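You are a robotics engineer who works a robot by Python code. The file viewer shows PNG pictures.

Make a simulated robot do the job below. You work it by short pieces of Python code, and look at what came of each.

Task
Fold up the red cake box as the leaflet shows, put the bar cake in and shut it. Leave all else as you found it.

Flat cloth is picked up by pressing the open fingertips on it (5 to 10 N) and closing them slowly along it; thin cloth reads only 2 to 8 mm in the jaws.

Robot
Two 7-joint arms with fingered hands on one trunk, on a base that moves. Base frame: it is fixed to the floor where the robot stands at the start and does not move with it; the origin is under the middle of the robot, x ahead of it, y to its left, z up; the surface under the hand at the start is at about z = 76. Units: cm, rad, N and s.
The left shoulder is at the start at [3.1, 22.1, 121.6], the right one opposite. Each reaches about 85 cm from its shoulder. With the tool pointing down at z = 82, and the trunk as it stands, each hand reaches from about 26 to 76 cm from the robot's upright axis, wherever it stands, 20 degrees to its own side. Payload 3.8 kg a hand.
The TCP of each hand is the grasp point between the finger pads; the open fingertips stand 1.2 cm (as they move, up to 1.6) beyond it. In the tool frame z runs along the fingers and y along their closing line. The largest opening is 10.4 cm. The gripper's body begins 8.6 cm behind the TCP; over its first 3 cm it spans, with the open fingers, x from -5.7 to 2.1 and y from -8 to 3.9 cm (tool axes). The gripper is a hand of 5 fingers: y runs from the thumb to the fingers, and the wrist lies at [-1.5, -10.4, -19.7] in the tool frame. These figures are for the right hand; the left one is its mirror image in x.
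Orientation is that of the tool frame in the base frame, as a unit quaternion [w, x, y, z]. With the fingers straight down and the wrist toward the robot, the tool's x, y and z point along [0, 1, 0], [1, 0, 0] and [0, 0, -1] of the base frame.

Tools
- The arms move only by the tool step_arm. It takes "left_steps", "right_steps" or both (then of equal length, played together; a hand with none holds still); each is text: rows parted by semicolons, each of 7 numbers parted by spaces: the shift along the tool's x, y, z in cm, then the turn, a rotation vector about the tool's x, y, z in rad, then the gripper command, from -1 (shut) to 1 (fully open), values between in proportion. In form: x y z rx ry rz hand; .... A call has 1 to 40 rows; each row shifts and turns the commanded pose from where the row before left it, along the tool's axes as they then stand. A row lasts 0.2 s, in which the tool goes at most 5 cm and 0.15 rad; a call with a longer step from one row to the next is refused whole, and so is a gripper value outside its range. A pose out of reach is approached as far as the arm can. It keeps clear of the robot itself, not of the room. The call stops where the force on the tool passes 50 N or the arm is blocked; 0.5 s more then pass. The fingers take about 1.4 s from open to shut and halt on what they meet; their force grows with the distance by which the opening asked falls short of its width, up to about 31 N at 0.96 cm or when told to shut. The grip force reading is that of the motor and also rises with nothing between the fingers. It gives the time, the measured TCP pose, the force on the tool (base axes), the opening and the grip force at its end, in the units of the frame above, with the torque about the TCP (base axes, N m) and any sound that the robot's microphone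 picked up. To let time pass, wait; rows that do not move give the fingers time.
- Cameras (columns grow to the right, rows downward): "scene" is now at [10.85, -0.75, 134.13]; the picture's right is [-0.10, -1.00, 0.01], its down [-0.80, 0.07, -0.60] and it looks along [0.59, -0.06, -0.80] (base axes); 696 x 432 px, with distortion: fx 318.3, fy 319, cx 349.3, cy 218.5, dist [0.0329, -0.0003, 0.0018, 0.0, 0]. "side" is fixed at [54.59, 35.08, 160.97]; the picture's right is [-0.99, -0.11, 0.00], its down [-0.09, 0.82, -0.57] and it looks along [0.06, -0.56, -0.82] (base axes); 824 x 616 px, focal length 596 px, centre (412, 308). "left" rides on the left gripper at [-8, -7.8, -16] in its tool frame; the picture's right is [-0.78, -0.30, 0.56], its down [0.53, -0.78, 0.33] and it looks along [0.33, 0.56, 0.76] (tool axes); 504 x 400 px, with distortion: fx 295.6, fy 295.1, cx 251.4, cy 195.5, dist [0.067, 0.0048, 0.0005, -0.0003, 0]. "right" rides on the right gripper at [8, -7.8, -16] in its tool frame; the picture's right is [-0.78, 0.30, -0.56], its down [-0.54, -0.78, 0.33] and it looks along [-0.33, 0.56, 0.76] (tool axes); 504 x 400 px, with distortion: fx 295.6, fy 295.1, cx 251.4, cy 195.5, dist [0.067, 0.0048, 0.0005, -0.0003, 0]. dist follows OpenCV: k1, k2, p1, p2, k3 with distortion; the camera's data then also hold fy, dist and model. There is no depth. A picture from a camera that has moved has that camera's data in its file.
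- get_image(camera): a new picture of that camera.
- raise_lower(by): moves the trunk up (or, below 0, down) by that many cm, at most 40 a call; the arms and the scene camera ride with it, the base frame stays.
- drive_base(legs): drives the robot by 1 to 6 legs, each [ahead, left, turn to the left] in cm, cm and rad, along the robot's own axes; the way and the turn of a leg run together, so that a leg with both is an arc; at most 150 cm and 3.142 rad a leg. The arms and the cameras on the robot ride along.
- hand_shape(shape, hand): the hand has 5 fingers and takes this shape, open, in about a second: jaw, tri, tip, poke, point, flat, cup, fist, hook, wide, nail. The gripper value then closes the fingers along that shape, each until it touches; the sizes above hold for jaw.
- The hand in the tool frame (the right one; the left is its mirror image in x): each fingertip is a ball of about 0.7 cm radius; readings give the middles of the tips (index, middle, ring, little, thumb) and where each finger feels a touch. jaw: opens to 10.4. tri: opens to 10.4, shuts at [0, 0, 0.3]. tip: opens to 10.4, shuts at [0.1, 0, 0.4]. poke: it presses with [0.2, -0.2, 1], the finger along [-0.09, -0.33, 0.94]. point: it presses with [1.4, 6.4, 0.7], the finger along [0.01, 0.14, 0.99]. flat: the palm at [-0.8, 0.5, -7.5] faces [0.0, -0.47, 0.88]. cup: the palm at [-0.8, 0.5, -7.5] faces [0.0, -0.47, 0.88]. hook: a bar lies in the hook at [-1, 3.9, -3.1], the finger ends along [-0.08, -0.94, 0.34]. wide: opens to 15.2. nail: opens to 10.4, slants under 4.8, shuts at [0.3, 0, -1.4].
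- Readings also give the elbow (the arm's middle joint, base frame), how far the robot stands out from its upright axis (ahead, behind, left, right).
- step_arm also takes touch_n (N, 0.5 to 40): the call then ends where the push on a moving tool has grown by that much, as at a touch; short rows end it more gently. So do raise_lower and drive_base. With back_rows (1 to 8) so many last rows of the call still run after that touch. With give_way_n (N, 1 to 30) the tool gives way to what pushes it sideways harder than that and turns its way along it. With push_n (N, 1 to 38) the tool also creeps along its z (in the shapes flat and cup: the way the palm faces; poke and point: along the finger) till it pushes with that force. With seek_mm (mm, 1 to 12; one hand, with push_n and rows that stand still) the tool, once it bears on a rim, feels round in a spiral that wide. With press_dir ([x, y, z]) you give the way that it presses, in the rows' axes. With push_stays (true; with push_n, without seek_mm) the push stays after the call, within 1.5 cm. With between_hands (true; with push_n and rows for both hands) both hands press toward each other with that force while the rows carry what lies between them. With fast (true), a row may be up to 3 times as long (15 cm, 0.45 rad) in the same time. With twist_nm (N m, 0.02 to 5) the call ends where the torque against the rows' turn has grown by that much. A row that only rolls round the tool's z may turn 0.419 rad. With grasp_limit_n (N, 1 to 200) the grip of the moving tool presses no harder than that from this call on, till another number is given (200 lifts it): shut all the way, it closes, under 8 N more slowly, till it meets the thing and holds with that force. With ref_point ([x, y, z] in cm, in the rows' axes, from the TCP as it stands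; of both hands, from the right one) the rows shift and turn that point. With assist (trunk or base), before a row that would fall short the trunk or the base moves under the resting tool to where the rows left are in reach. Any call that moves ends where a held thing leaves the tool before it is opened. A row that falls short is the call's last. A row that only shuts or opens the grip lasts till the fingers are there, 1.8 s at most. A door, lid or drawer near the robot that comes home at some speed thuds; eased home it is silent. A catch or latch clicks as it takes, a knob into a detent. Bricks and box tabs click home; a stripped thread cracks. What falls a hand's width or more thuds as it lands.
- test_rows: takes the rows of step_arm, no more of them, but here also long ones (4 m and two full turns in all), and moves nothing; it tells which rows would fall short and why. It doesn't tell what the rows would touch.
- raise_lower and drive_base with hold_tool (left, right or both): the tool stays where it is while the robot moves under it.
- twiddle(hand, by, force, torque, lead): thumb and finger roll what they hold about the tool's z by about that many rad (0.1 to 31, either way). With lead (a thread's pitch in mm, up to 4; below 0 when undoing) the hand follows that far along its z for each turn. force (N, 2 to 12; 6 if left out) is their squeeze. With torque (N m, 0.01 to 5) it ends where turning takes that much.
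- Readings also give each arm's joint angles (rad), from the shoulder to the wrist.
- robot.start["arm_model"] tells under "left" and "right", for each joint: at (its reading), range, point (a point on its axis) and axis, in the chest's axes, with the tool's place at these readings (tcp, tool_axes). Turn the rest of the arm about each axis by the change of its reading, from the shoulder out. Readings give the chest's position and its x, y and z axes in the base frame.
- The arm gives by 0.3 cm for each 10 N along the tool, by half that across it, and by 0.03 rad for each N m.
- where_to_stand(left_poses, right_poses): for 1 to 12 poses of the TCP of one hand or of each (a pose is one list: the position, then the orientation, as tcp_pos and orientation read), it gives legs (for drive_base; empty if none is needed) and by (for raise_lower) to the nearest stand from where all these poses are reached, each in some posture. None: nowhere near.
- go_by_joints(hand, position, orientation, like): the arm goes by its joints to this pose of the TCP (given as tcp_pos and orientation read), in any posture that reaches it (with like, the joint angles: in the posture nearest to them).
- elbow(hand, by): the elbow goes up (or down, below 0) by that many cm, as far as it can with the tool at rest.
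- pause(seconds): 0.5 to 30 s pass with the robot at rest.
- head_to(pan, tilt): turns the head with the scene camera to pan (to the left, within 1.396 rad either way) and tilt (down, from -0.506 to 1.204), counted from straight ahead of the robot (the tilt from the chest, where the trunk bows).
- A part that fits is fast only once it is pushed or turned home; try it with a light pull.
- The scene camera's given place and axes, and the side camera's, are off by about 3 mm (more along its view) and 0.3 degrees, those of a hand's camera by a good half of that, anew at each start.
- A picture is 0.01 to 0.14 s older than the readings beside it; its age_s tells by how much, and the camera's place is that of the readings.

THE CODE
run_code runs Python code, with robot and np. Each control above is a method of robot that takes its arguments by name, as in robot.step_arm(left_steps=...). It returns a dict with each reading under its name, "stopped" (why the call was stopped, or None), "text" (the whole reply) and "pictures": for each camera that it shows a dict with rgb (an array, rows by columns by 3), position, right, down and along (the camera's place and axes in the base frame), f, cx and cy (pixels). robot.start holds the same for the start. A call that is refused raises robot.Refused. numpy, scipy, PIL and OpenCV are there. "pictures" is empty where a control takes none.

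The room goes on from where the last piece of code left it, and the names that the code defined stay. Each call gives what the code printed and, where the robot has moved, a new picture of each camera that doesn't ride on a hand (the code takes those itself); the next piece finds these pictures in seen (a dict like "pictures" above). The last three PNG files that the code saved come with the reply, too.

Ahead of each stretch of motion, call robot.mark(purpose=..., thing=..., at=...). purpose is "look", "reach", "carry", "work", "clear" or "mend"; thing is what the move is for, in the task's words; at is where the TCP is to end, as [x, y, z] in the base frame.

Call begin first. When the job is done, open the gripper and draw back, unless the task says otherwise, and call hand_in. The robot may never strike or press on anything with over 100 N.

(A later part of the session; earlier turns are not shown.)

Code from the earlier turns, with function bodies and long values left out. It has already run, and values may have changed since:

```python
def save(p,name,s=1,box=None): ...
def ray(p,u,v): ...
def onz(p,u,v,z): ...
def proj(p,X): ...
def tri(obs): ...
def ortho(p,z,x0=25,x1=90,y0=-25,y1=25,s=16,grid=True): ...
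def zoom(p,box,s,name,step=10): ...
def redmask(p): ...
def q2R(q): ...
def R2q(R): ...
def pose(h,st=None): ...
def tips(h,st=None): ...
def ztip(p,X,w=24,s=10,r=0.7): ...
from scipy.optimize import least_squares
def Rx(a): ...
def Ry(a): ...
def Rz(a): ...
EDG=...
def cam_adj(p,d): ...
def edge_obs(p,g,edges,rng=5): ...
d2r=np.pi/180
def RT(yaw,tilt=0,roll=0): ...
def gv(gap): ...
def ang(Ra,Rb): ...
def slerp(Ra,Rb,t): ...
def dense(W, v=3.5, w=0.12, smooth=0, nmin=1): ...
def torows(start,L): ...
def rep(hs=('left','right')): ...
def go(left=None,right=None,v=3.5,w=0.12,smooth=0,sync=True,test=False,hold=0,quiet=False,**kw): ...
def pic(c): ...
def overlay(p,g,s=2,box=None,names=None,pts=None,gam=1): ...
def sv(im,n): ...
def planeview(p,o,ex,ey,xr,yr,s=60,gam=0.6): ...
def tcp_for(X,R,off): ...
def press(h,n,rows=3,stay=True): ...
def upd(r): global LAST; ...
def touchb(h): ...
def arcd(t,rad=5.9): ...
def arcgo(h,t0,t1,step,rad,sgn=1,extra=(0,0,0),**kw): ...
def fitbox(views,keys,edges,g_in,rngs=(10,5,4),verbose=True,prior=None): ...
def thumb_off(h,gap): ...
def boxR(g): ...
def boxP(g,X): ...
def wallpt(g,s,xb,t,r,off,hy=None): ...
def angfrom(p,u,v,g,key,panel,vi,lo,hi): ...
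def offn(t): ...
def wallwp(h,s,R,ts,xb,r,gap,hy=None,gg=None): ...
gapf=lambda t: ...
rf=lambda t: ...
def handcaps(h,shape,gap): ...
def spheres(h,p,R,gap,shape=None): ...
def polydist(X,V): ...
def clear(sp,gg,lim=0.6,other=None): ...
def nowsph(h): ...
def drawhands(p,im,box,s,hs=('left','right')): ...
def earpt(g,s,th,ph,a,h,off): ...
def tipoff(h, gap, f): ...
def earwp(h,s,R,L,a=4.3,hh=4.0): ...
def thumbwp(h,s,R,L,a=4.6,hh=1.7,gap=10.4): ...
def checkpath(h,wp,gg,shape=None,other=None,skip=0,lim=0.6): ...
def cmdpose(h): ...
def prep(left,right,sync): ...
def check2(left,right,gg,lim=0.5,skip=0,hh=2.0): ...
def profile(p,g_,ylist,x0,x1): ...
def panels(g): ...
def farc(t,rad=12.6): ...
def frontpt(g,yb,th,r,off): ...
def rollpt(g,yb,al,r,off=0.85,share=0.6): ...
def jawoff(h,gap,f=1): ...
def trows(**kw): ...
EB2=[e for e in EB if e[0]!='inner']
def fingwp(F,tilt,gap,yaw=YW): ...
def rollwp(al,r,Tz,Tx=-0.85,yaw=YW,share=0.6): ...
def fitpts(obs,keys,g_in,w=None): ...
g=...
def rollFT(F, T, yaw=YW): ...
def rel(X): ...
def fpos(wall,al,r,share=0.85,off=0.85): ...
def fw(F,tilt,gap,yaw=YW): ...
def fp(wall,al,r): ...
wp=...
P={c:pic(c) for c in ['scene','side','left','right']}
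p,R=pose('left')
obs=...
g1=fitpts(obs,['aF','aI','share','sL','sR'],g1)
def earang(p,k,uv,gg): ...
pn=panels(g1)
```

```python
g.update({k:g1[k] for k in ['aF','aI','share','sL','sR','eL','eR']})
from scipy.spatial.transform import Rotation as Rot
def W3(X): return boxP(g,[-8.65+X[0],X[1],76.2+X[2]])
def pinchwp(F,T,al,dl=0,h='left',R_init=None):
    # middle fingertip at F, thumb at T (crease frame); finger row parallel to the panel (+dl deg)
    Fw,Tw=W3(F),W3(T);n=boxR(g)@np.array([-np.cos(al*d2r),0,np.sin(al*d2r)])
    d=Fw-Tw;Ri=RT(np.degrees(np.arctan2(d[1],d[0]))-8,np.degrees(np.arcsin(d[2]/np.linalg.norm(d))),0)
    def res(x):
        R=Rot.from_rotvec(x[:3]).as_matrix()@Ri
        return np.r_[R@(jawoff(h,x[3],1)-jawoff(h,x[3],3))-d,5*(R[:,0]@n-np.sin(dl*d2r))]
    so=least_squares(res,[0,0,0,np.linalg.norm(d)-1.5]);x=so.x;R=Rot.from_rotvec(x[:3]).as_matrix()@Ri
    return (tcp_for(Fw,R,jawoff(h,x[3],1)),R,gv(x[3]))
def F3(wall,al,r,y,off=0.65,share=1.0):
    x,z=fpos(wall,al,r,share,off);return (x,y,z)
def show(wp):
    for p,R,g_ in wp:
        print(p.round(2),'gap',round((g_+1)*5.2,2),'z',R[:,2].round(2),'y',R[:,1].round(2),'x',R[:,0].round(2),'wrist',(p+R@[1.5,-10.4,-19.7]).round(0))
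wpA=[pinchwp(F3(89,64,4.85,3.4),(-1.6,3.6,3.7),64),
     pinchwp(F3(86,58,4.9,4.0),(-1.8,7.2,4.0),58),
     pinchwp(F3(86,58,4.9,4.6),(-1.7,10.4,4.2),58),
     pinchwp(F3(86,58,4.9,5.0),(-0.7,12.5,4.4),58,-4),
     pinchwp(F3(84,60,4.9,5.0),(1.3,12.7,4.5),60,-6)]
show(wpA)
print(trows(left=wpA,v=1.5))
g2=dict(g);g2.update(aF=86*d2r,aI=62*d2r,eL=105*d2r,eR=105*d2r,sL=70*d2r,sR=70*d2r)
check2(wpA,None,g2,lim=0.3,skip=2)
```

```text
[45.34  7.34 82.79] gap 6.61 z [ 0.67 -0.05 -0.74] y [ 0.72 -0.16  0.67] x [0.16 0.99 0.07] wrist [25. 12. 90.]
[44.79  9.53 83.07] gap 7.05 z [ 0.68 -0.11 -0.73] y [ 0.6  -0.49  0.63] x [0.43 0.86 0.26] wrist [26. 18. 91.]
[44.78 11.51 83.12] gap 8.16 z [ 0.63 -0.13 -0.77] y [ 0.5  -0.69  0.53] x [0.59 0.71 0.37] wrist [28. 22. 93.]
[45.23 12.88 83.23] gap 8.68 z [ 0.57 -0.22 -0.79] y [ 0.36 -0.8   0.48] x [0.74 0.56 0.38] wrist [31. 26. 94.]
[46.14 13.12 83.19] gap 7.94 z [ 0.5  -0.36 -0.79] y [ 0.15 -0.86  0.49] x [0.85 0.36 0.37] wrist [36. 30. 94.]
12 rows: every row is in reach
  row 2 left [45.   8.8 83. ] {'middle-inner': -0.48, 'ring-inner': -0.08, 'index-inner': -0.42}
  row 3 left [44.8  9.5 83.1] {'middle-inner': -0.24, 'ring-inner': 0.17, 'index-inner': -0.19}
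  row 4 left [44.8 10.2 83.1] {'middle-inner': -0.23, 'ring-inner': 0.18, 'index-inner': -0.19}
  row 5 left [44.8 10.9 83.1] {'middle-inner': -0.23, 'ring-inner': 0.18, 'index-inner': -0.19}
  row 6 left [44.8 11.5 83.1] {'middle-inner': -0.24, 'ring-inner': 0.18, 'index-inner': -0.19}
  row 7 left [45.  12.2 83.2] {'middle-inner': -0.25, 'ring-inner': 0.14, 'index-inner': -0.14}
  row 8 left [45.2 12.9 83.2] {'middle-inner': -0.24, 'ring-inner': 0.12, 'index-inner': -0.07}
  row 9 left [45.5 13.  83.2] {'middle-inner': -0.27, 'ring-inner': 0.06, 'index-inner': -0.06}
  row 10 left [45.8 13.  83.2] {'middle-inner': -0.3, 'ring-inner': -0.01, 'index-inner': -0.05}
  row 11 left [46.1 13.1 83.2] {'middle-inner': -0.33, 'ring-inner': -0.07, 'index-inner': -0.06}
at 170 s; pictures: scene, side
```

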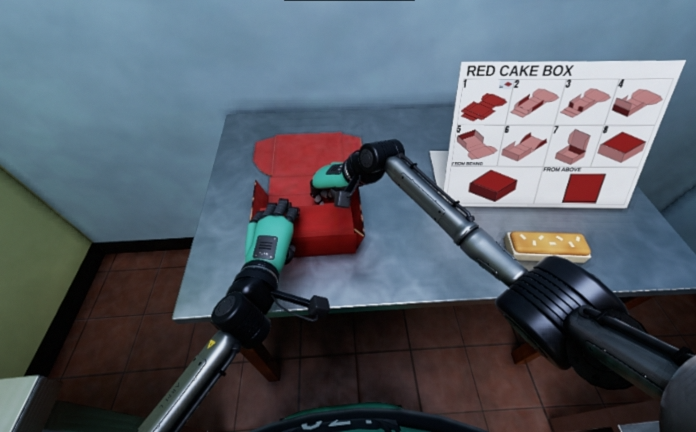

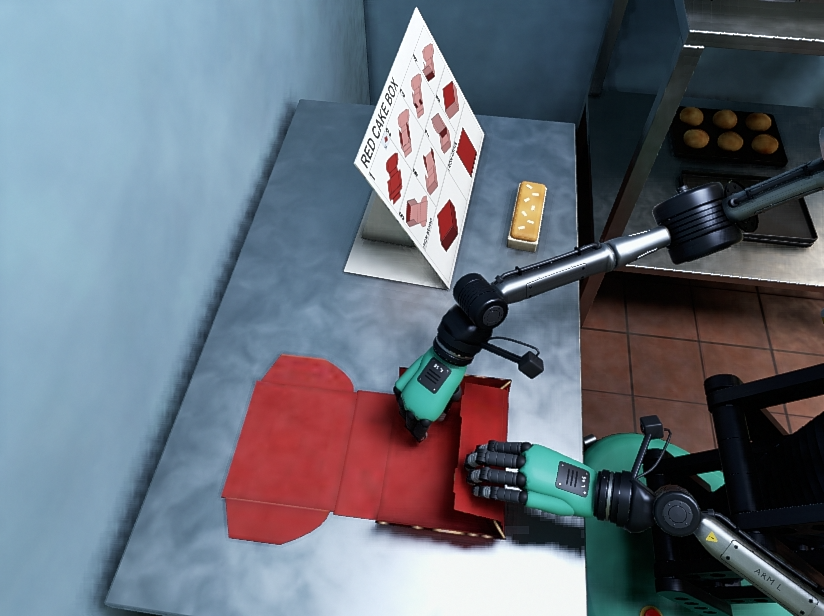

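```python
wpB=[pinchwp(F3(85,60,4.9,5.0),(1.3,10.55,4.5),60,-6)]
wpC=[pinchwp(F3(89,75,4.9,5.0),(1.3,10.55,4.1),75,-6),pinchwp(F3(90,90,4.9,5.0),(1.3,10.55,3.6),90,-6),pinchwp(F3(90,102,4.9,5.0),(1.3,10.55,3.1),102,-6)]
show(wpB+wpC)
print(trows(left=wpA+wpB+wpC,v=1.5))
for w_,al in zip(wpB+wpC,[60,75,90,102]):
    g3=dict(g);g3.update(aF=(85 if al==60 else 90)*d2r,aI=(al+5*(al==60))*d2r,eL=91*d2r,eR=91*d2r,sL=89*d2r,sR=89*d2r)
    print(al,clear(spheres('left',w_[0],w_[1],(w_[2]+1)*5.2),g3,0.6))
def rth(T,R,gap): return (tcp_for(W3(T),R,tipoff('right',gap,3)),R,gv(gap))
print([rel(t) for t in tips('right')])
```

```text
[46.19 12.   83.19] gap 6.31 z [ 0.55 -0.41 -0.73] y [ 0.21 -0.78  0.6 ] x [0.81 0.48 0.34] wrist [34. 29. 92.]
[46.79 12.   82.53] gap 6.29 z [ 0.34 -0.41 -0.84] y [ 0.35 -0.78  0.52] x [0.87 0.47 0.12] wrist [38. 29. 94.]
[47.08 12.04 81.72] gap 6.11 z [ 0.11 -0.45 -0.89] y [ 0.42 -0.79  0.45] x [ 0.9   0.42 -0.1 ] wrist [42. 30. 94.]
[47.16 12.1  80.99] gap 5.87 z [-0.1  -0.49 -0.87] y [ 0.44 -0.8   0.4 ] x [ 0.89  0.34 -0.3 ] wrist [46. 31. 93.]
22 rows: every row is in reach
60 {'thumb-sideL': -0.11, 'thumb-earL': 0.48, 'middle-inner': -0.24, 'ring-inner': 0.08, 'index-inner': -0.02}
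75 {'thumb-sideL': -0.1, 'thumb-earL': 0.5, 'middle-inner': -0.22, 'ring-inner': 0.07, 'index-inner': 0.0}
90 {'thumb-sideL': -0.09, 'thumb-earL': 0.51, 'middle-inner': -0.25, 'ring-inner': 0.12, 'index-inner': -0.03}
102 {'thumb-sideL': -0.08, 'thumb-earL': 0.51, 'middle-inner': -0.25, 'ring-inner': 0.16, 'index-inner': -0.03}
[array([12.36, -3.33,  0.8 ]), array([11.78, -5.78,  6.11]), array([12.91, -6.9 ,  6.93]), array([13.85, -7.72,  7.56]), array([10.33, -6.54,  1.  ])]
at 170 s; pictures: scene, side
```

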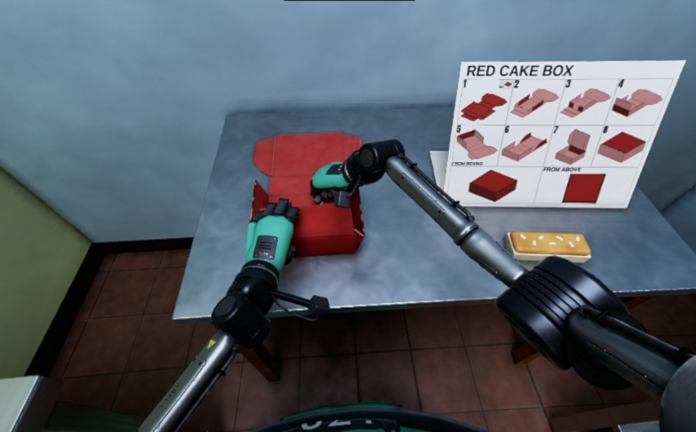

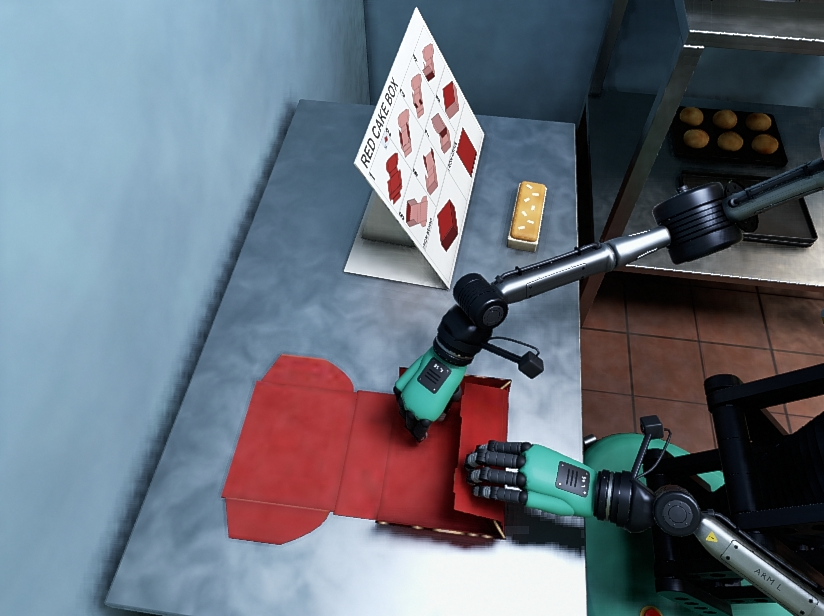

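```python
robot.mark(purpose='mend',thing='side walls of the cake box, leaning out under the inner wall',at=wpA[-1][0].tolist())
r=go(left=wpA,v=1.3,w=0.1,sync='cmd',hold=2)
print([rel(t) for t in tips('left')])
P={c:pic(c) for c in ['scene','side','left','right']}
g2=dict(g);g2.update(aF=86*d2r,aI=62*d2r,eL=100*d2r,eR=100*d2r,sL=70*d2r,sR=70*d2r)
sv(overlay(P['side'],g2,4,(360,340,600,580),gam=0.7),'a.png')
sv(overlay(P['left'],g2,2,gam=0.7),'b.png')
sv(overlay(P['scene'],g2,6,(230,170,390,280),gam=0.7),'c.png')
```

```text
t 174.2 stopped: None {'left_touch': [None, [1.5, 4.8, 1.2], None, None, None], 'right_touch': [[0.31, 2.04, 1.14], None, None, None, [0.31, -2.25, 1.08]]}
  left tcp [46.04, 13.22, 82.95] F [-1.0, 1.8, 3.4] gap 8.16 0.1 thumb [45.37 17.44 80.34] index [46.44  8.81 84.64]
  right tcp [55.47, -0.55, 77.43] F [5.3, -3.8, 20.9] gap 2.81 0.7 thumb [54.43 -2.24 77.25] index [56.54  1.01 76.99]
[array([2.24, 4.45, 8.44]), array([3.78, 4.98, 9.13]), array([5.04, 5.72, 9.91]), array([ 5.72,  6.78, 11.8 ]), array([ 1.12, 13.07,  4.14])]
at 174 s; pictures: scene, side, a.png, b.png, c.png
```

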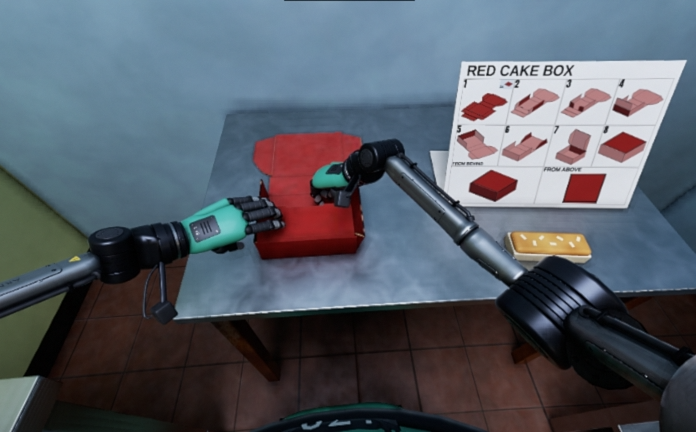

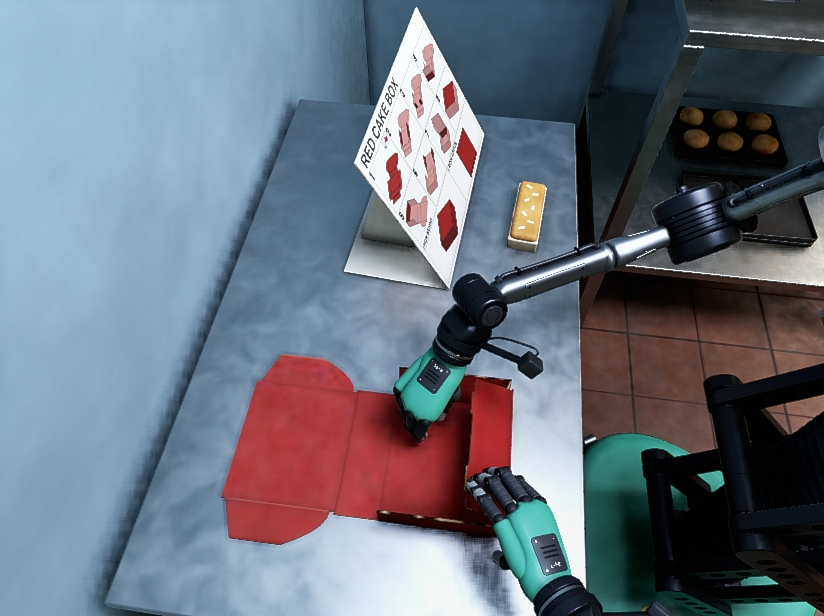

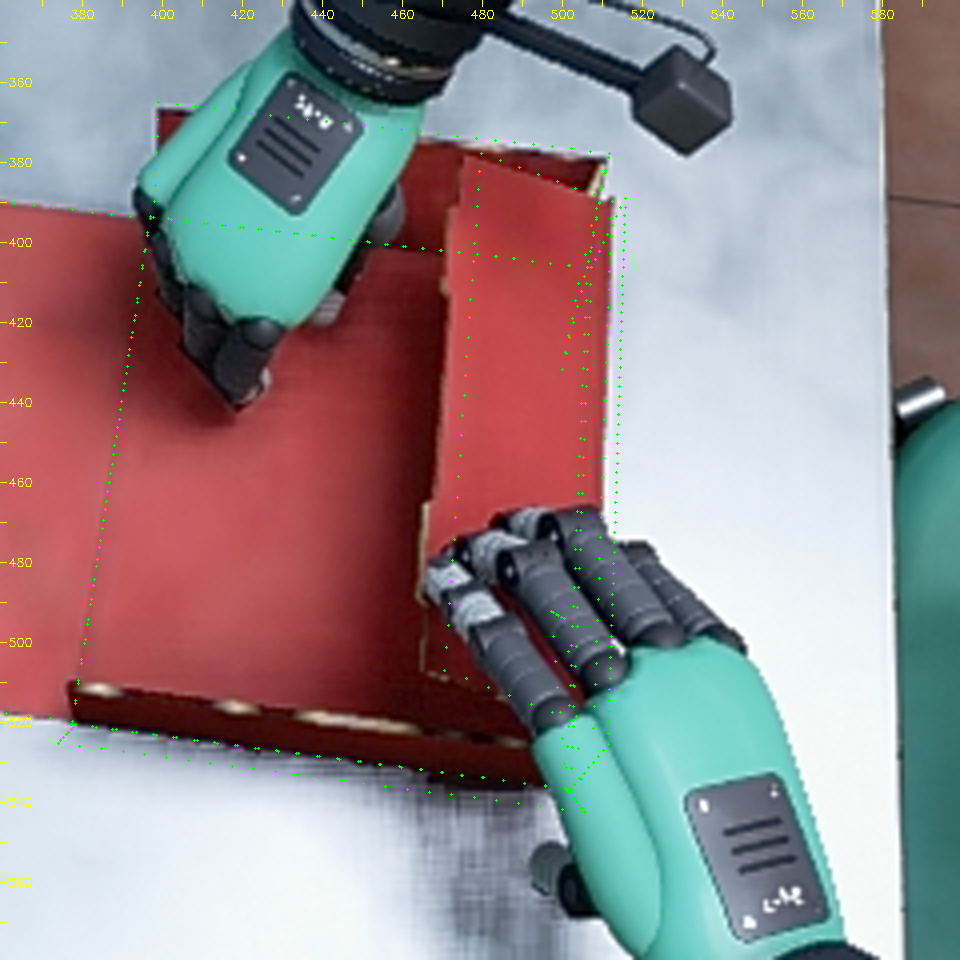

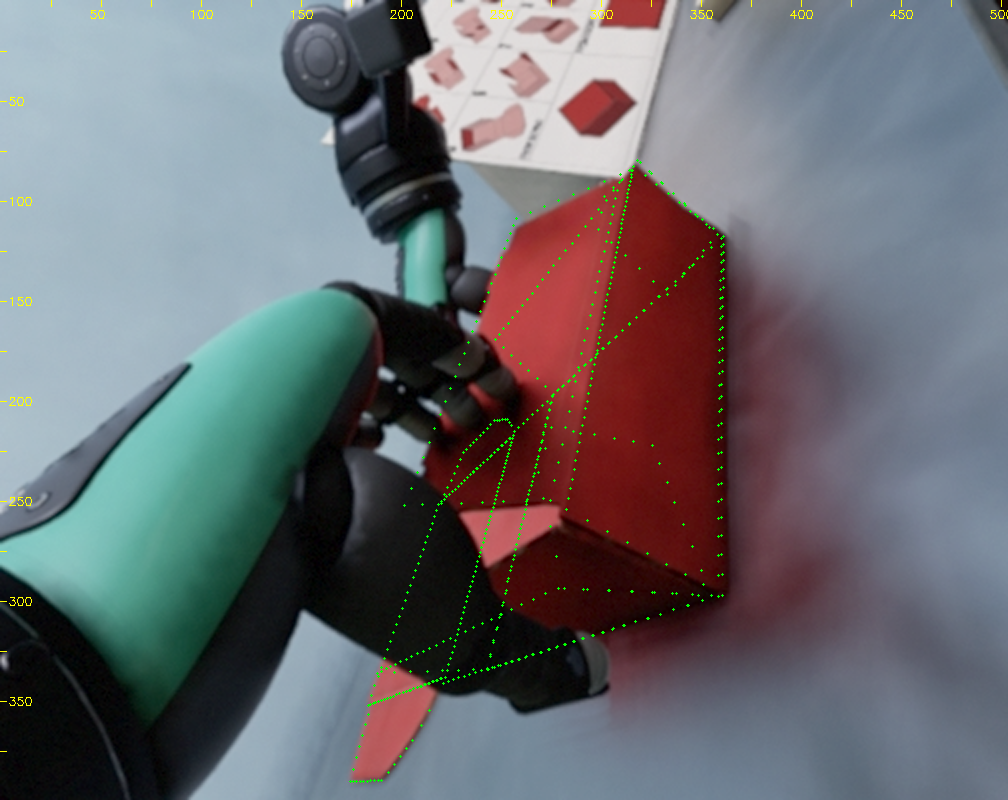

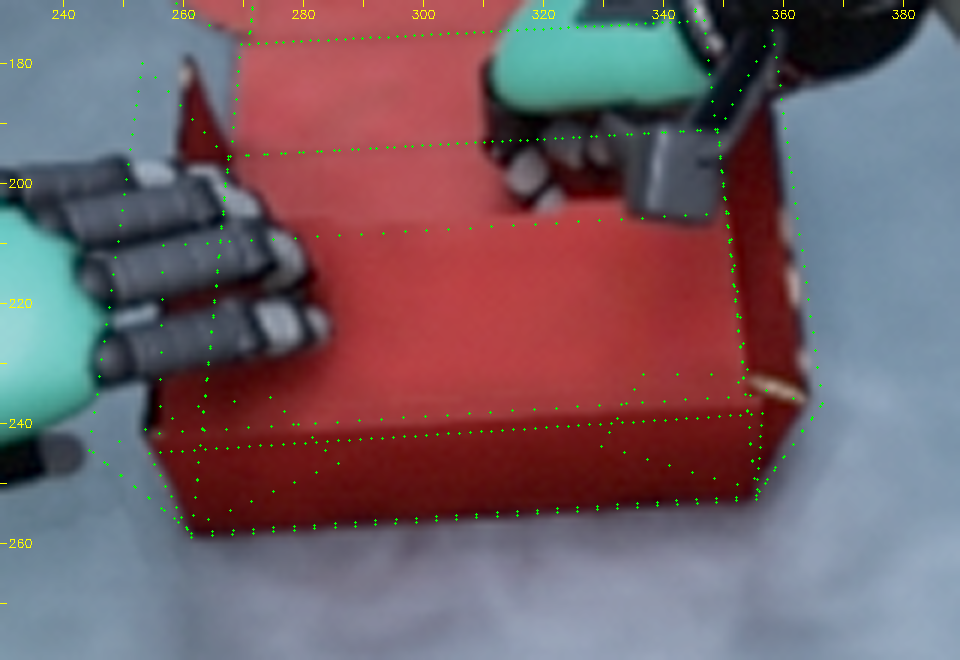

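```python
G=lambda p,gam=0.6:(255*(p['rgb']/255.)**gam).astype(np.uint8)
g2.update(aF=89*d2r,sL=88*d2r,sR=73*d2r,eL=92*d2r,eR=105*d2r)
obs=[(P['side'],'inner',2,475.5,378.5),(P['side'],'inner',1,465,507),(P['side'],'front',2,512.5,389),(P['scene'],'front',1,254,242),(P['left'],'front',1,283,259),(P['left'],'front',2,317.5,82),
(P['side'],'sideR',2,510.7,379.5),(P['side'],'sideR',1,398.7,366.5),(P['side'],'sideL',1,376.5,510),(P['scene'],'sideL',1,260.5,179),(P['scene'],'sideR',2,364,236)]
g2=fitpts(obs,['aF','aI','share','sL','sR'],g2)
print('R',earang(P['side'],'R',[(510,381),(507,388)],g2),earang(P['scene'],'R',[(363.5,236),(355,233)],g2))
sv(zoom(G(P['left'],0.5),(200,220,380,330),5,None),'a.png')
sv(zoom(G(P['side']),(460,360,530,420),12,None),'b.png')
sv(overlay(P['right'],g2,2,gam=0.7),'c.png')
```

```text
fitpts 4.2 {'aF': 87.69, 'aI': 66.72, 'share': 1.0, 'sL': 87.7, 'sR': 74.0}
R 107.0 107.0
at 174 s; pictures: a.png, b.png, c.png
```

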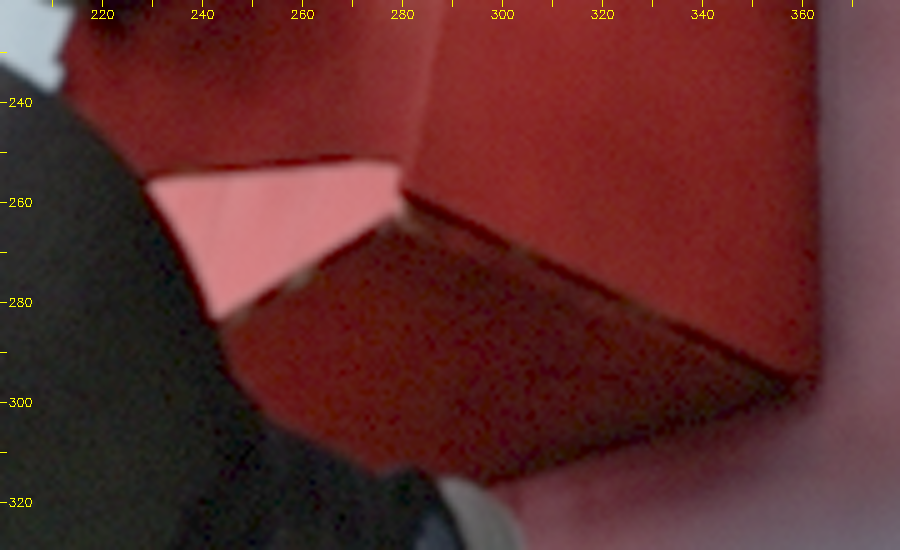

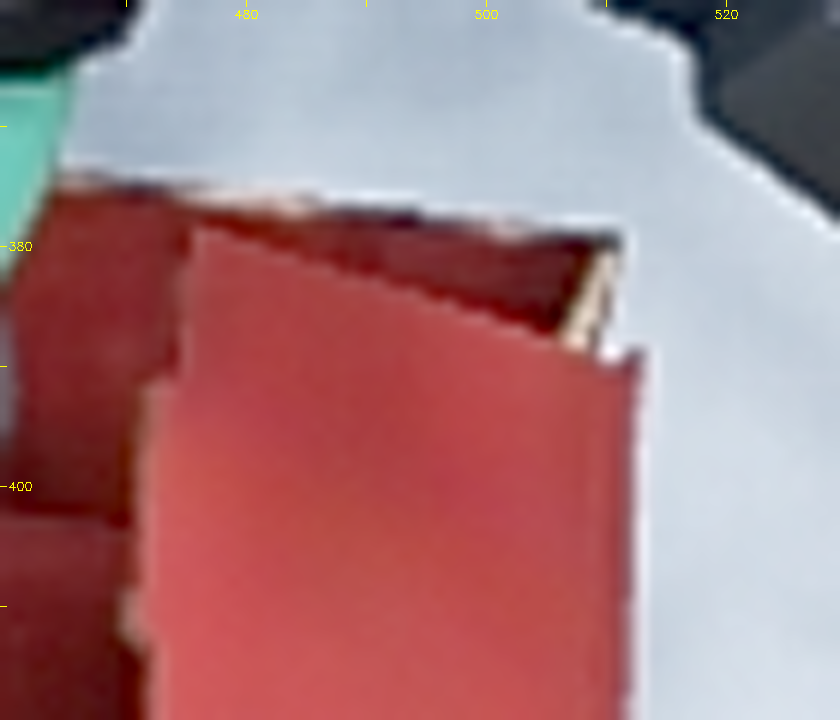

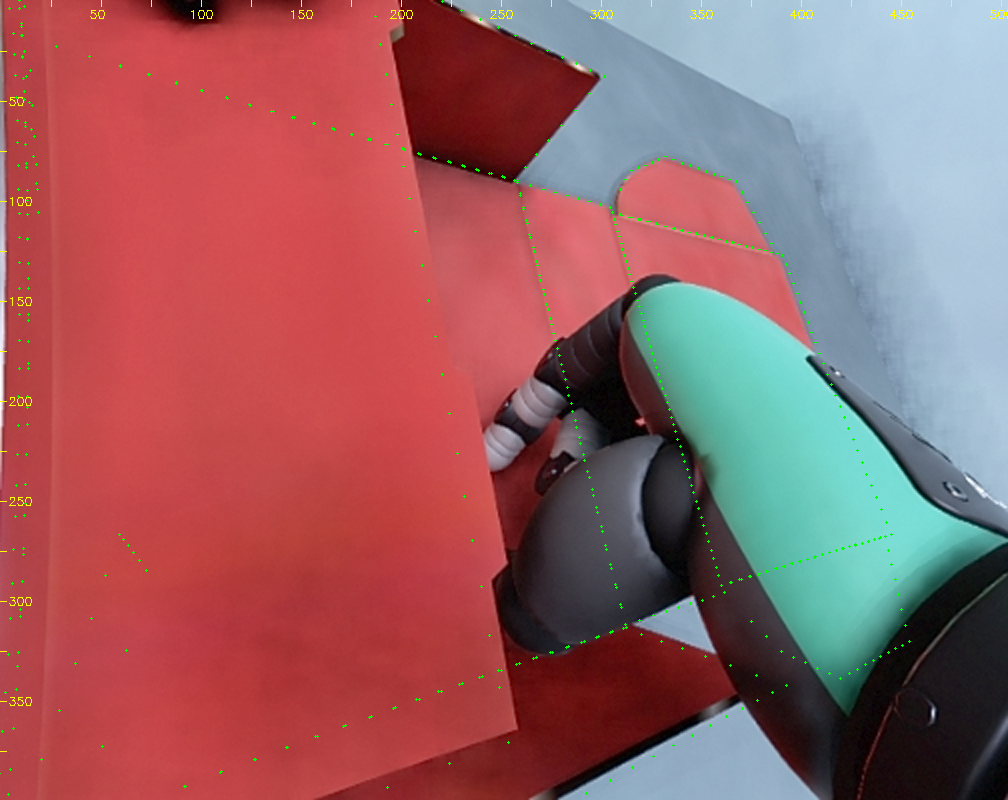

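```python
g.update(g2);g['eR']=107*d2r
Rr=RT(55,0,0)
wpR=[rth((10.4,-6.8,3.5),Rr,2.8),rth((10.5,-8.5,7.2),Rr,2.8),rth((10.6,-12.0,7.5),Rr,2.8),rth((10.6,-12.9,6.2),Rr,2.8),rth((10.6,-12.7,4.7),Rr,2.8)]
wpR2=[rth((10.6,-10.55,4.7),Rr,2.8)]
print(trows(right=wpR+wpR2,v=2))
check2(None,wpR,g,lim=0.4,skip=1)
robot.mark(purpose='mend',thing='right side wall of the cake box, leaning out',at=wpR2[-1][0].tolist())
r=go(right=wpR,v=2.0,sync='cmd')
r=go(right=wpR2,v=0.6,sync='cmd',hold=1)
print([rel(t) for t in tips('left')],rel(tips('right')[4]))
P={c:pic(c) for c in ['scene','side','left','right']}
g2=dict(g);g2.update(eR=91*d2r,sR=89*d2r)
sv(overlay(P['side'],g2,4,(360,340,600,580),gam=0.7),'a.png')
sv(overlay(P['right'],g2,2,gam=0.7),'b.png')
sv(overlay(P['scene'],g2,6,(230,170,390,280),gam=0.7),'c.png')
```

```text
11 rows: every row is in reach
t 176.4 stopped: None {'left_touch': [None, [1.47, 4.81, 1.17], None, None, None]}
  left tcp [46.28, 13.2, 82.9] F [-1.1, -1.1, 2.8] gap 8.06 0.0 thumb [45.69 17.26 80.31] index [46.68  8.79 84.6 ]
  right tcp [55.56, -6.69, 80.89] F [-0.2, 0.3, -0.5] gap 2.78 0.1 thumb [54.29 -8.53 80.6 ] index [56.76 -4.95 80.43]
t 177.9 stopped: None {'left_touch': [None, [1.59, 4.58, 1.13], None, None, None], 'right_touch': [None, None, None, None, [0.27, -1.67, 0.19]]}
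  left tcp [46.08, 13.41, 82.92] F [-0.9, 1.4, 1.9] gap 7.98 0.0 thumb [45.48 17.48 80.34] index [46.49  9.   84.61]
  right tcp [56.14, -4.58, 81.13] F [0.6, -0.8, -0.2] gap 2.81 0.0 thumb [54.75 -6.39 80.89] index [57.35 -2.83 80.71]
[array([2.29, 4.64, 8.41]), array([3.79, 5.44, 9.  ]), array([5.08, 5.92, 9.88]), array([ 5.77,  6.98, 11.77]), array([ 1.23, 13.11,  4.14])] [ 10.66 -10.7    4.69]
at 178 s; pictures: scene, side, a.png, b.png, c.png
```

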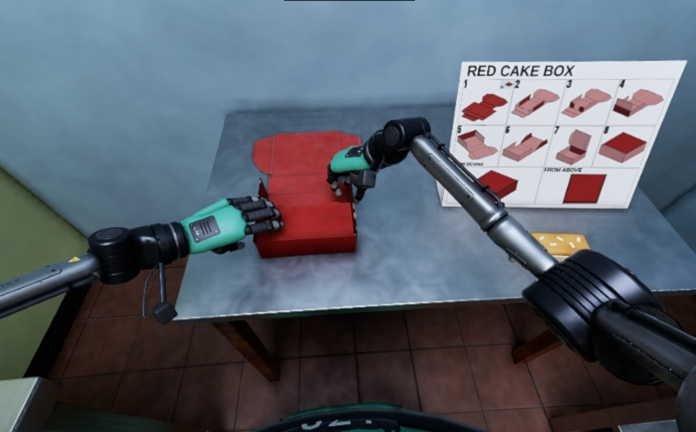

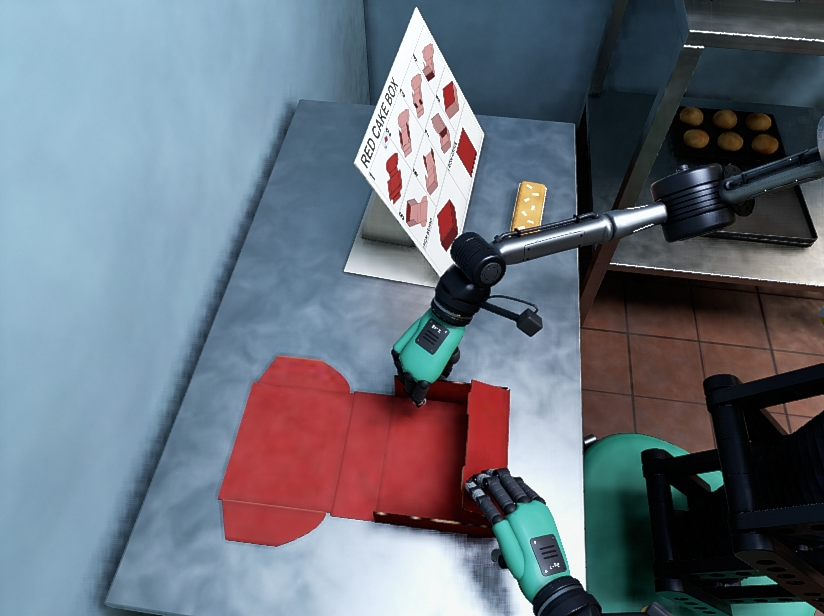

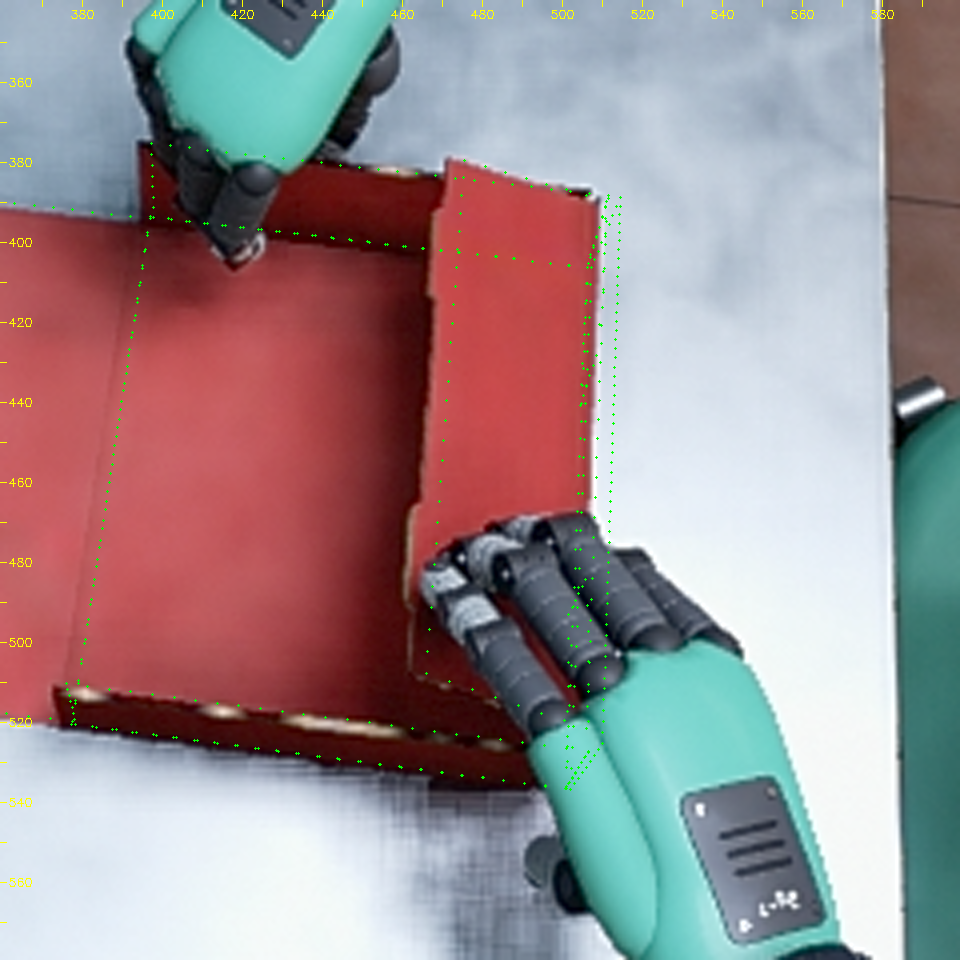

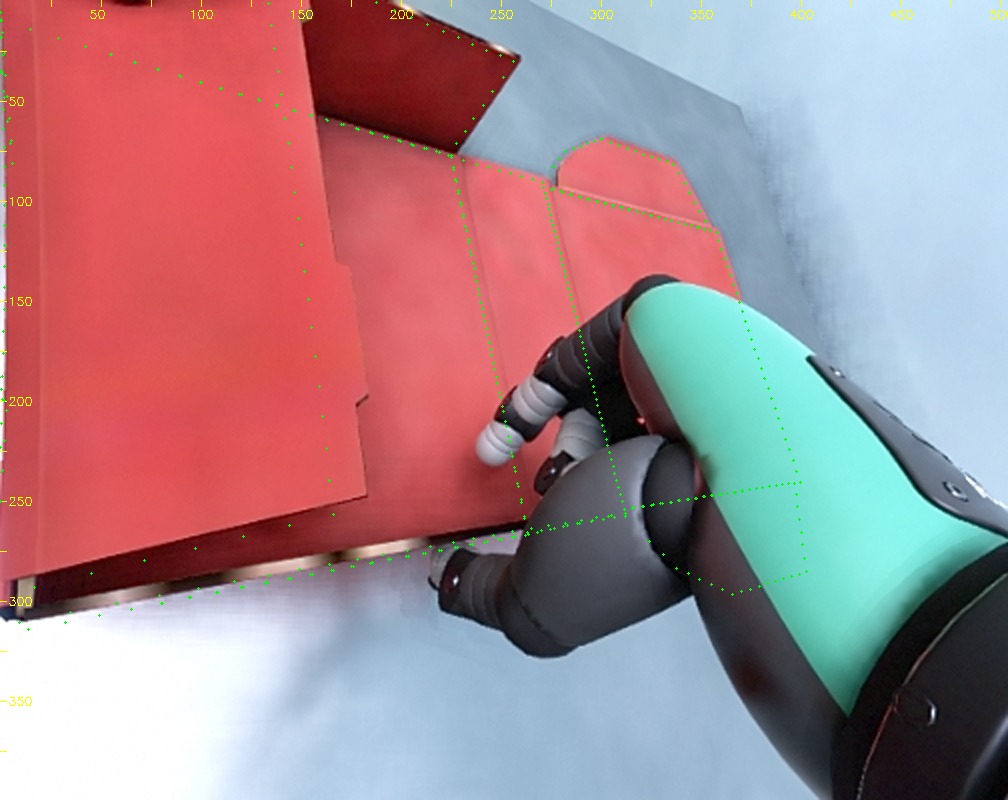

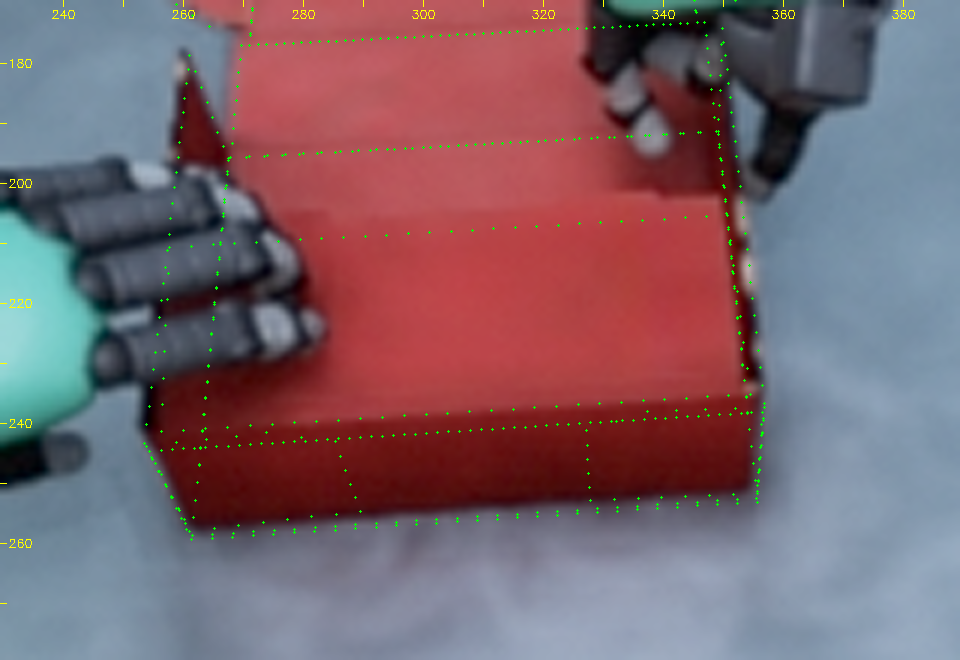

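```python
g=fitbox([P['scene'],P['side'],P['right']],['cx','cy','yaw'],EB2,g2)
obs=[(P['side'],'inner',2,471,379.2),(P['side'],'inner',1,461.5,508.5),(P['side'],'front',2,509.3,389.3),(P['scene'],'front',1,253,240.5),(P['right'],'inner',2,183.5,248),
(P['side'],'sideR',1,394,375.5),(P['side'],'sideL',1,373,511.5),(P['scene'],'sideL',1,259.8,177.5)]
g=fitpts(obs,['aF','aI','share','sL','sR'],g)
print([rel(t) for t in tips('left')],rel(tips('right')[4]))
wpC=[pinchwp(F3(90,76,4.8,5.1),(-0.3,12.2,4.0),76,-4),pinchwp(F3(90,86,4.8,5.0),(-1.5,10.4,3.7),86,-2),pinchwp(F3(90,94,4.8,4.9),(-1.6,7.4,3.2),94,0),pinchwp(F3(90,102,4.75,4.8),(-1.1,4.7,2.7),102,0)]
show(wpC);print(trows(left=wpC,v=1.3))
for w_,al in zip(wpC,[76,86,94,102]):
    g3=dict(g);g3.update(aF=90*d2r,aI=al*d2r,share=1)
    print(al,clear(spheres('left',w_[0],w_[1],(w_[2]+1)*5.2),g3,0.6,nowsph('right')))
```

```text
fit 12.6 [41, 53, 26] {'cx': 53.27, 'cy': 4.56, 'yaw': -0.2}
fitpts 0.8 {'aF': 90.79, 'aI': 61.55, 'share': 0.83, 'sL': 88.07, 'sR': 87.26}
[array([1.85, 4.42, 8.41]), array([3.35, 5.21, 9.  ]), array([4.65, 5.69, 9.88]), array([ 5.34,  6.75, 11.77]), array([ 0.82, 12.89,  4.14])] [ 10.17 -10.95   4.69]
[46.48 13.02 82.44] gap 8.27 z [ 0.33 -0.28 -0.9 ] y [ 0.45 -0.79  0.41] x [0.83 0.54 0.13] wrist [36. 28. 96.]
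[46.08 11.98 81.9 ] gap 7.85 z [ 0.28 -0.26 -0.92] y [ 0.64 -0.66  0.38] x [0.71 0.7  0.01] wrist [35. 25. 96.]
[46.18 10.33 81.3 ] gap 6.58 z [ 0.35 -0.23 -0.91] y [ 0.8  -0.43  0.42] x [ 0.49  0.87 -0.03] wrist [32. 21. 95.]
[46.53  8.83 80.67] gap 5.56 z [ 0.43 -0.11 -0.9 ] y [ 0.89 -0.14  0.44] x [ 0.17  0.98 -0.04] wrist [29. 14. 94.]
11 rows: every row is in reach
76 {'middle-inner': -0.25, 'ring-inner': 0.09, 'index-inner': -0.08, 'HH middle-index': 12.0}
86 {'middle-inner': -0.25, 'ring-inner': 0.1, 'index-inner': -0.14, 'HH index-index': 11.7}
94 {'middle-inner': -0.25, 'ring-inner': 0.15, 'index-inner': -0.21, 'HH index-index': 11.2}
102 {'thumb-earL': 0.56, 'thumb-front': 0.22, 'middle-inner': -0.25, 'ring-inner': 0.13, 'index-inner': -0.21, 'HH index-index': 10.7}
at 178 s; pictures: scene, side
```

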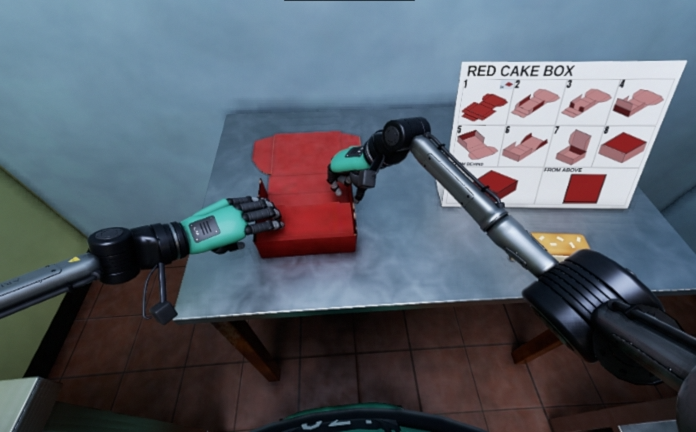

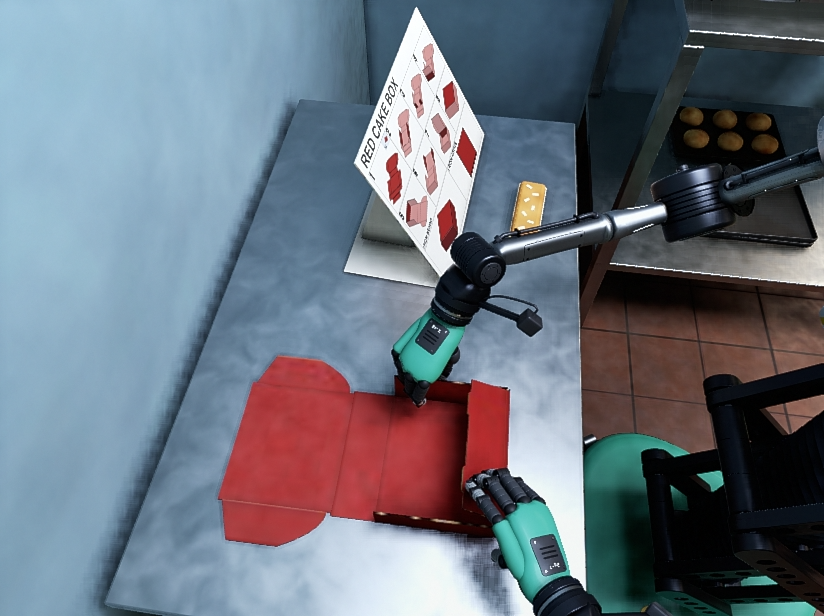

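```python
wpC=[pinchwp(F3(90,76,3.8,5.2,0.55,0.9),(-0.4,12.2,4.0),76,-8),pinchwp(F3(90,88,3.8,5.1,0.5,0.9),(-1.7,10.5,3.7),88,-6),pinchwp(F3(90,97,3.85,5.0,0.5,0.9),(-1.8,7.6,3.2),97,-3),pinchwp(F3(90,105,3.9,4.9,0.5,0.85),(-1.25,4.8,2.7),105,0)]
show(wpC);print(trows(left=wpC,v=1.3))
robot.mark(purpose='work',thing='inner wall of the cake box',at=wpC[-1][0].tolist())
r=go(left=wpC,v=1.0,w=0.1,sync='cmd',hold=2)
print([rel(t) for t in tips('left')],rel(tips('right')[4]))
P={c:pic(c) for c in ['scene','side','left','right']}
g2=dict(g);g2.update(aF=90*d2r,aI=103*d2r)
sv(overlay(P['side'],g2,4,(360,340,600,580),gam=0.7),'a.png')
sv(overlay(P['right'],g2,2,gam=0.7),'b.png')
sv(overlay(P['left'],g2,2,gam=0.7),'c.png')
```

```text
[45.93 13.14 82.34] gap 7.63 z [ 0.25 -0.34 -0.9 ] y [ 0.38 -0.82  0.42] x [0.89 0.45 0.08] wrist [38. 29. 96.]
[45.49 12.16 81.81] gap 7.19 z [ 0.19 -0.35 -0.92] y [ 0.6  -0.7   0.39] x [ 0.78  0.62 -0.08] wrist [37. 27. 96.]
[45.57 10.55 81.23] gap 5.88 z [ 0.3  -0.35 -0.89] y [ 0.76 -0.47  0.44] x [ 0.57  0.81 -0.12] wrist [33. 23. 94.]
[46.    8.94 80.65] gap 4.88 z [ 0.47 -0.15 -0.87] y [ 0.86 -0.15  0.49] x [ 0.2   0.98 -0.05] wrist [28. 15. 93.]
13 rows: every row is in reach
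t 181.9 stopped: None {'left_touch': [[-0.62, 2.8, 0.85], [1.11, 3.0, 1.12], None, None, None]}
  left tcp [46.13, 8.99, 80.85] F [1.4, 1.1, 3.3] gap 4.77 0.1 thumb [43.48  9.44 79.03] index [48.89  7.87 81.99]
  right tcp [56.15, -4.59, 81.09] F [0.6, 0.0, -0.3] gap 2.47 0.1 thumb [54.83 -6.41 80.69] index [57.36 -2.84 80.67]
[array([4.26, 3.3 , 5.79]), array([4.66, 4.93, 5.85]), array([4.84, 6.5 , 5.94]), array([4.76, 8.27, 7.19]), array([-1.16,  4.85,  2.83])] [ 10.25 -10.96   4.49]
at 182 s; pictures: scene, side, a.png, b.png, c.png
```

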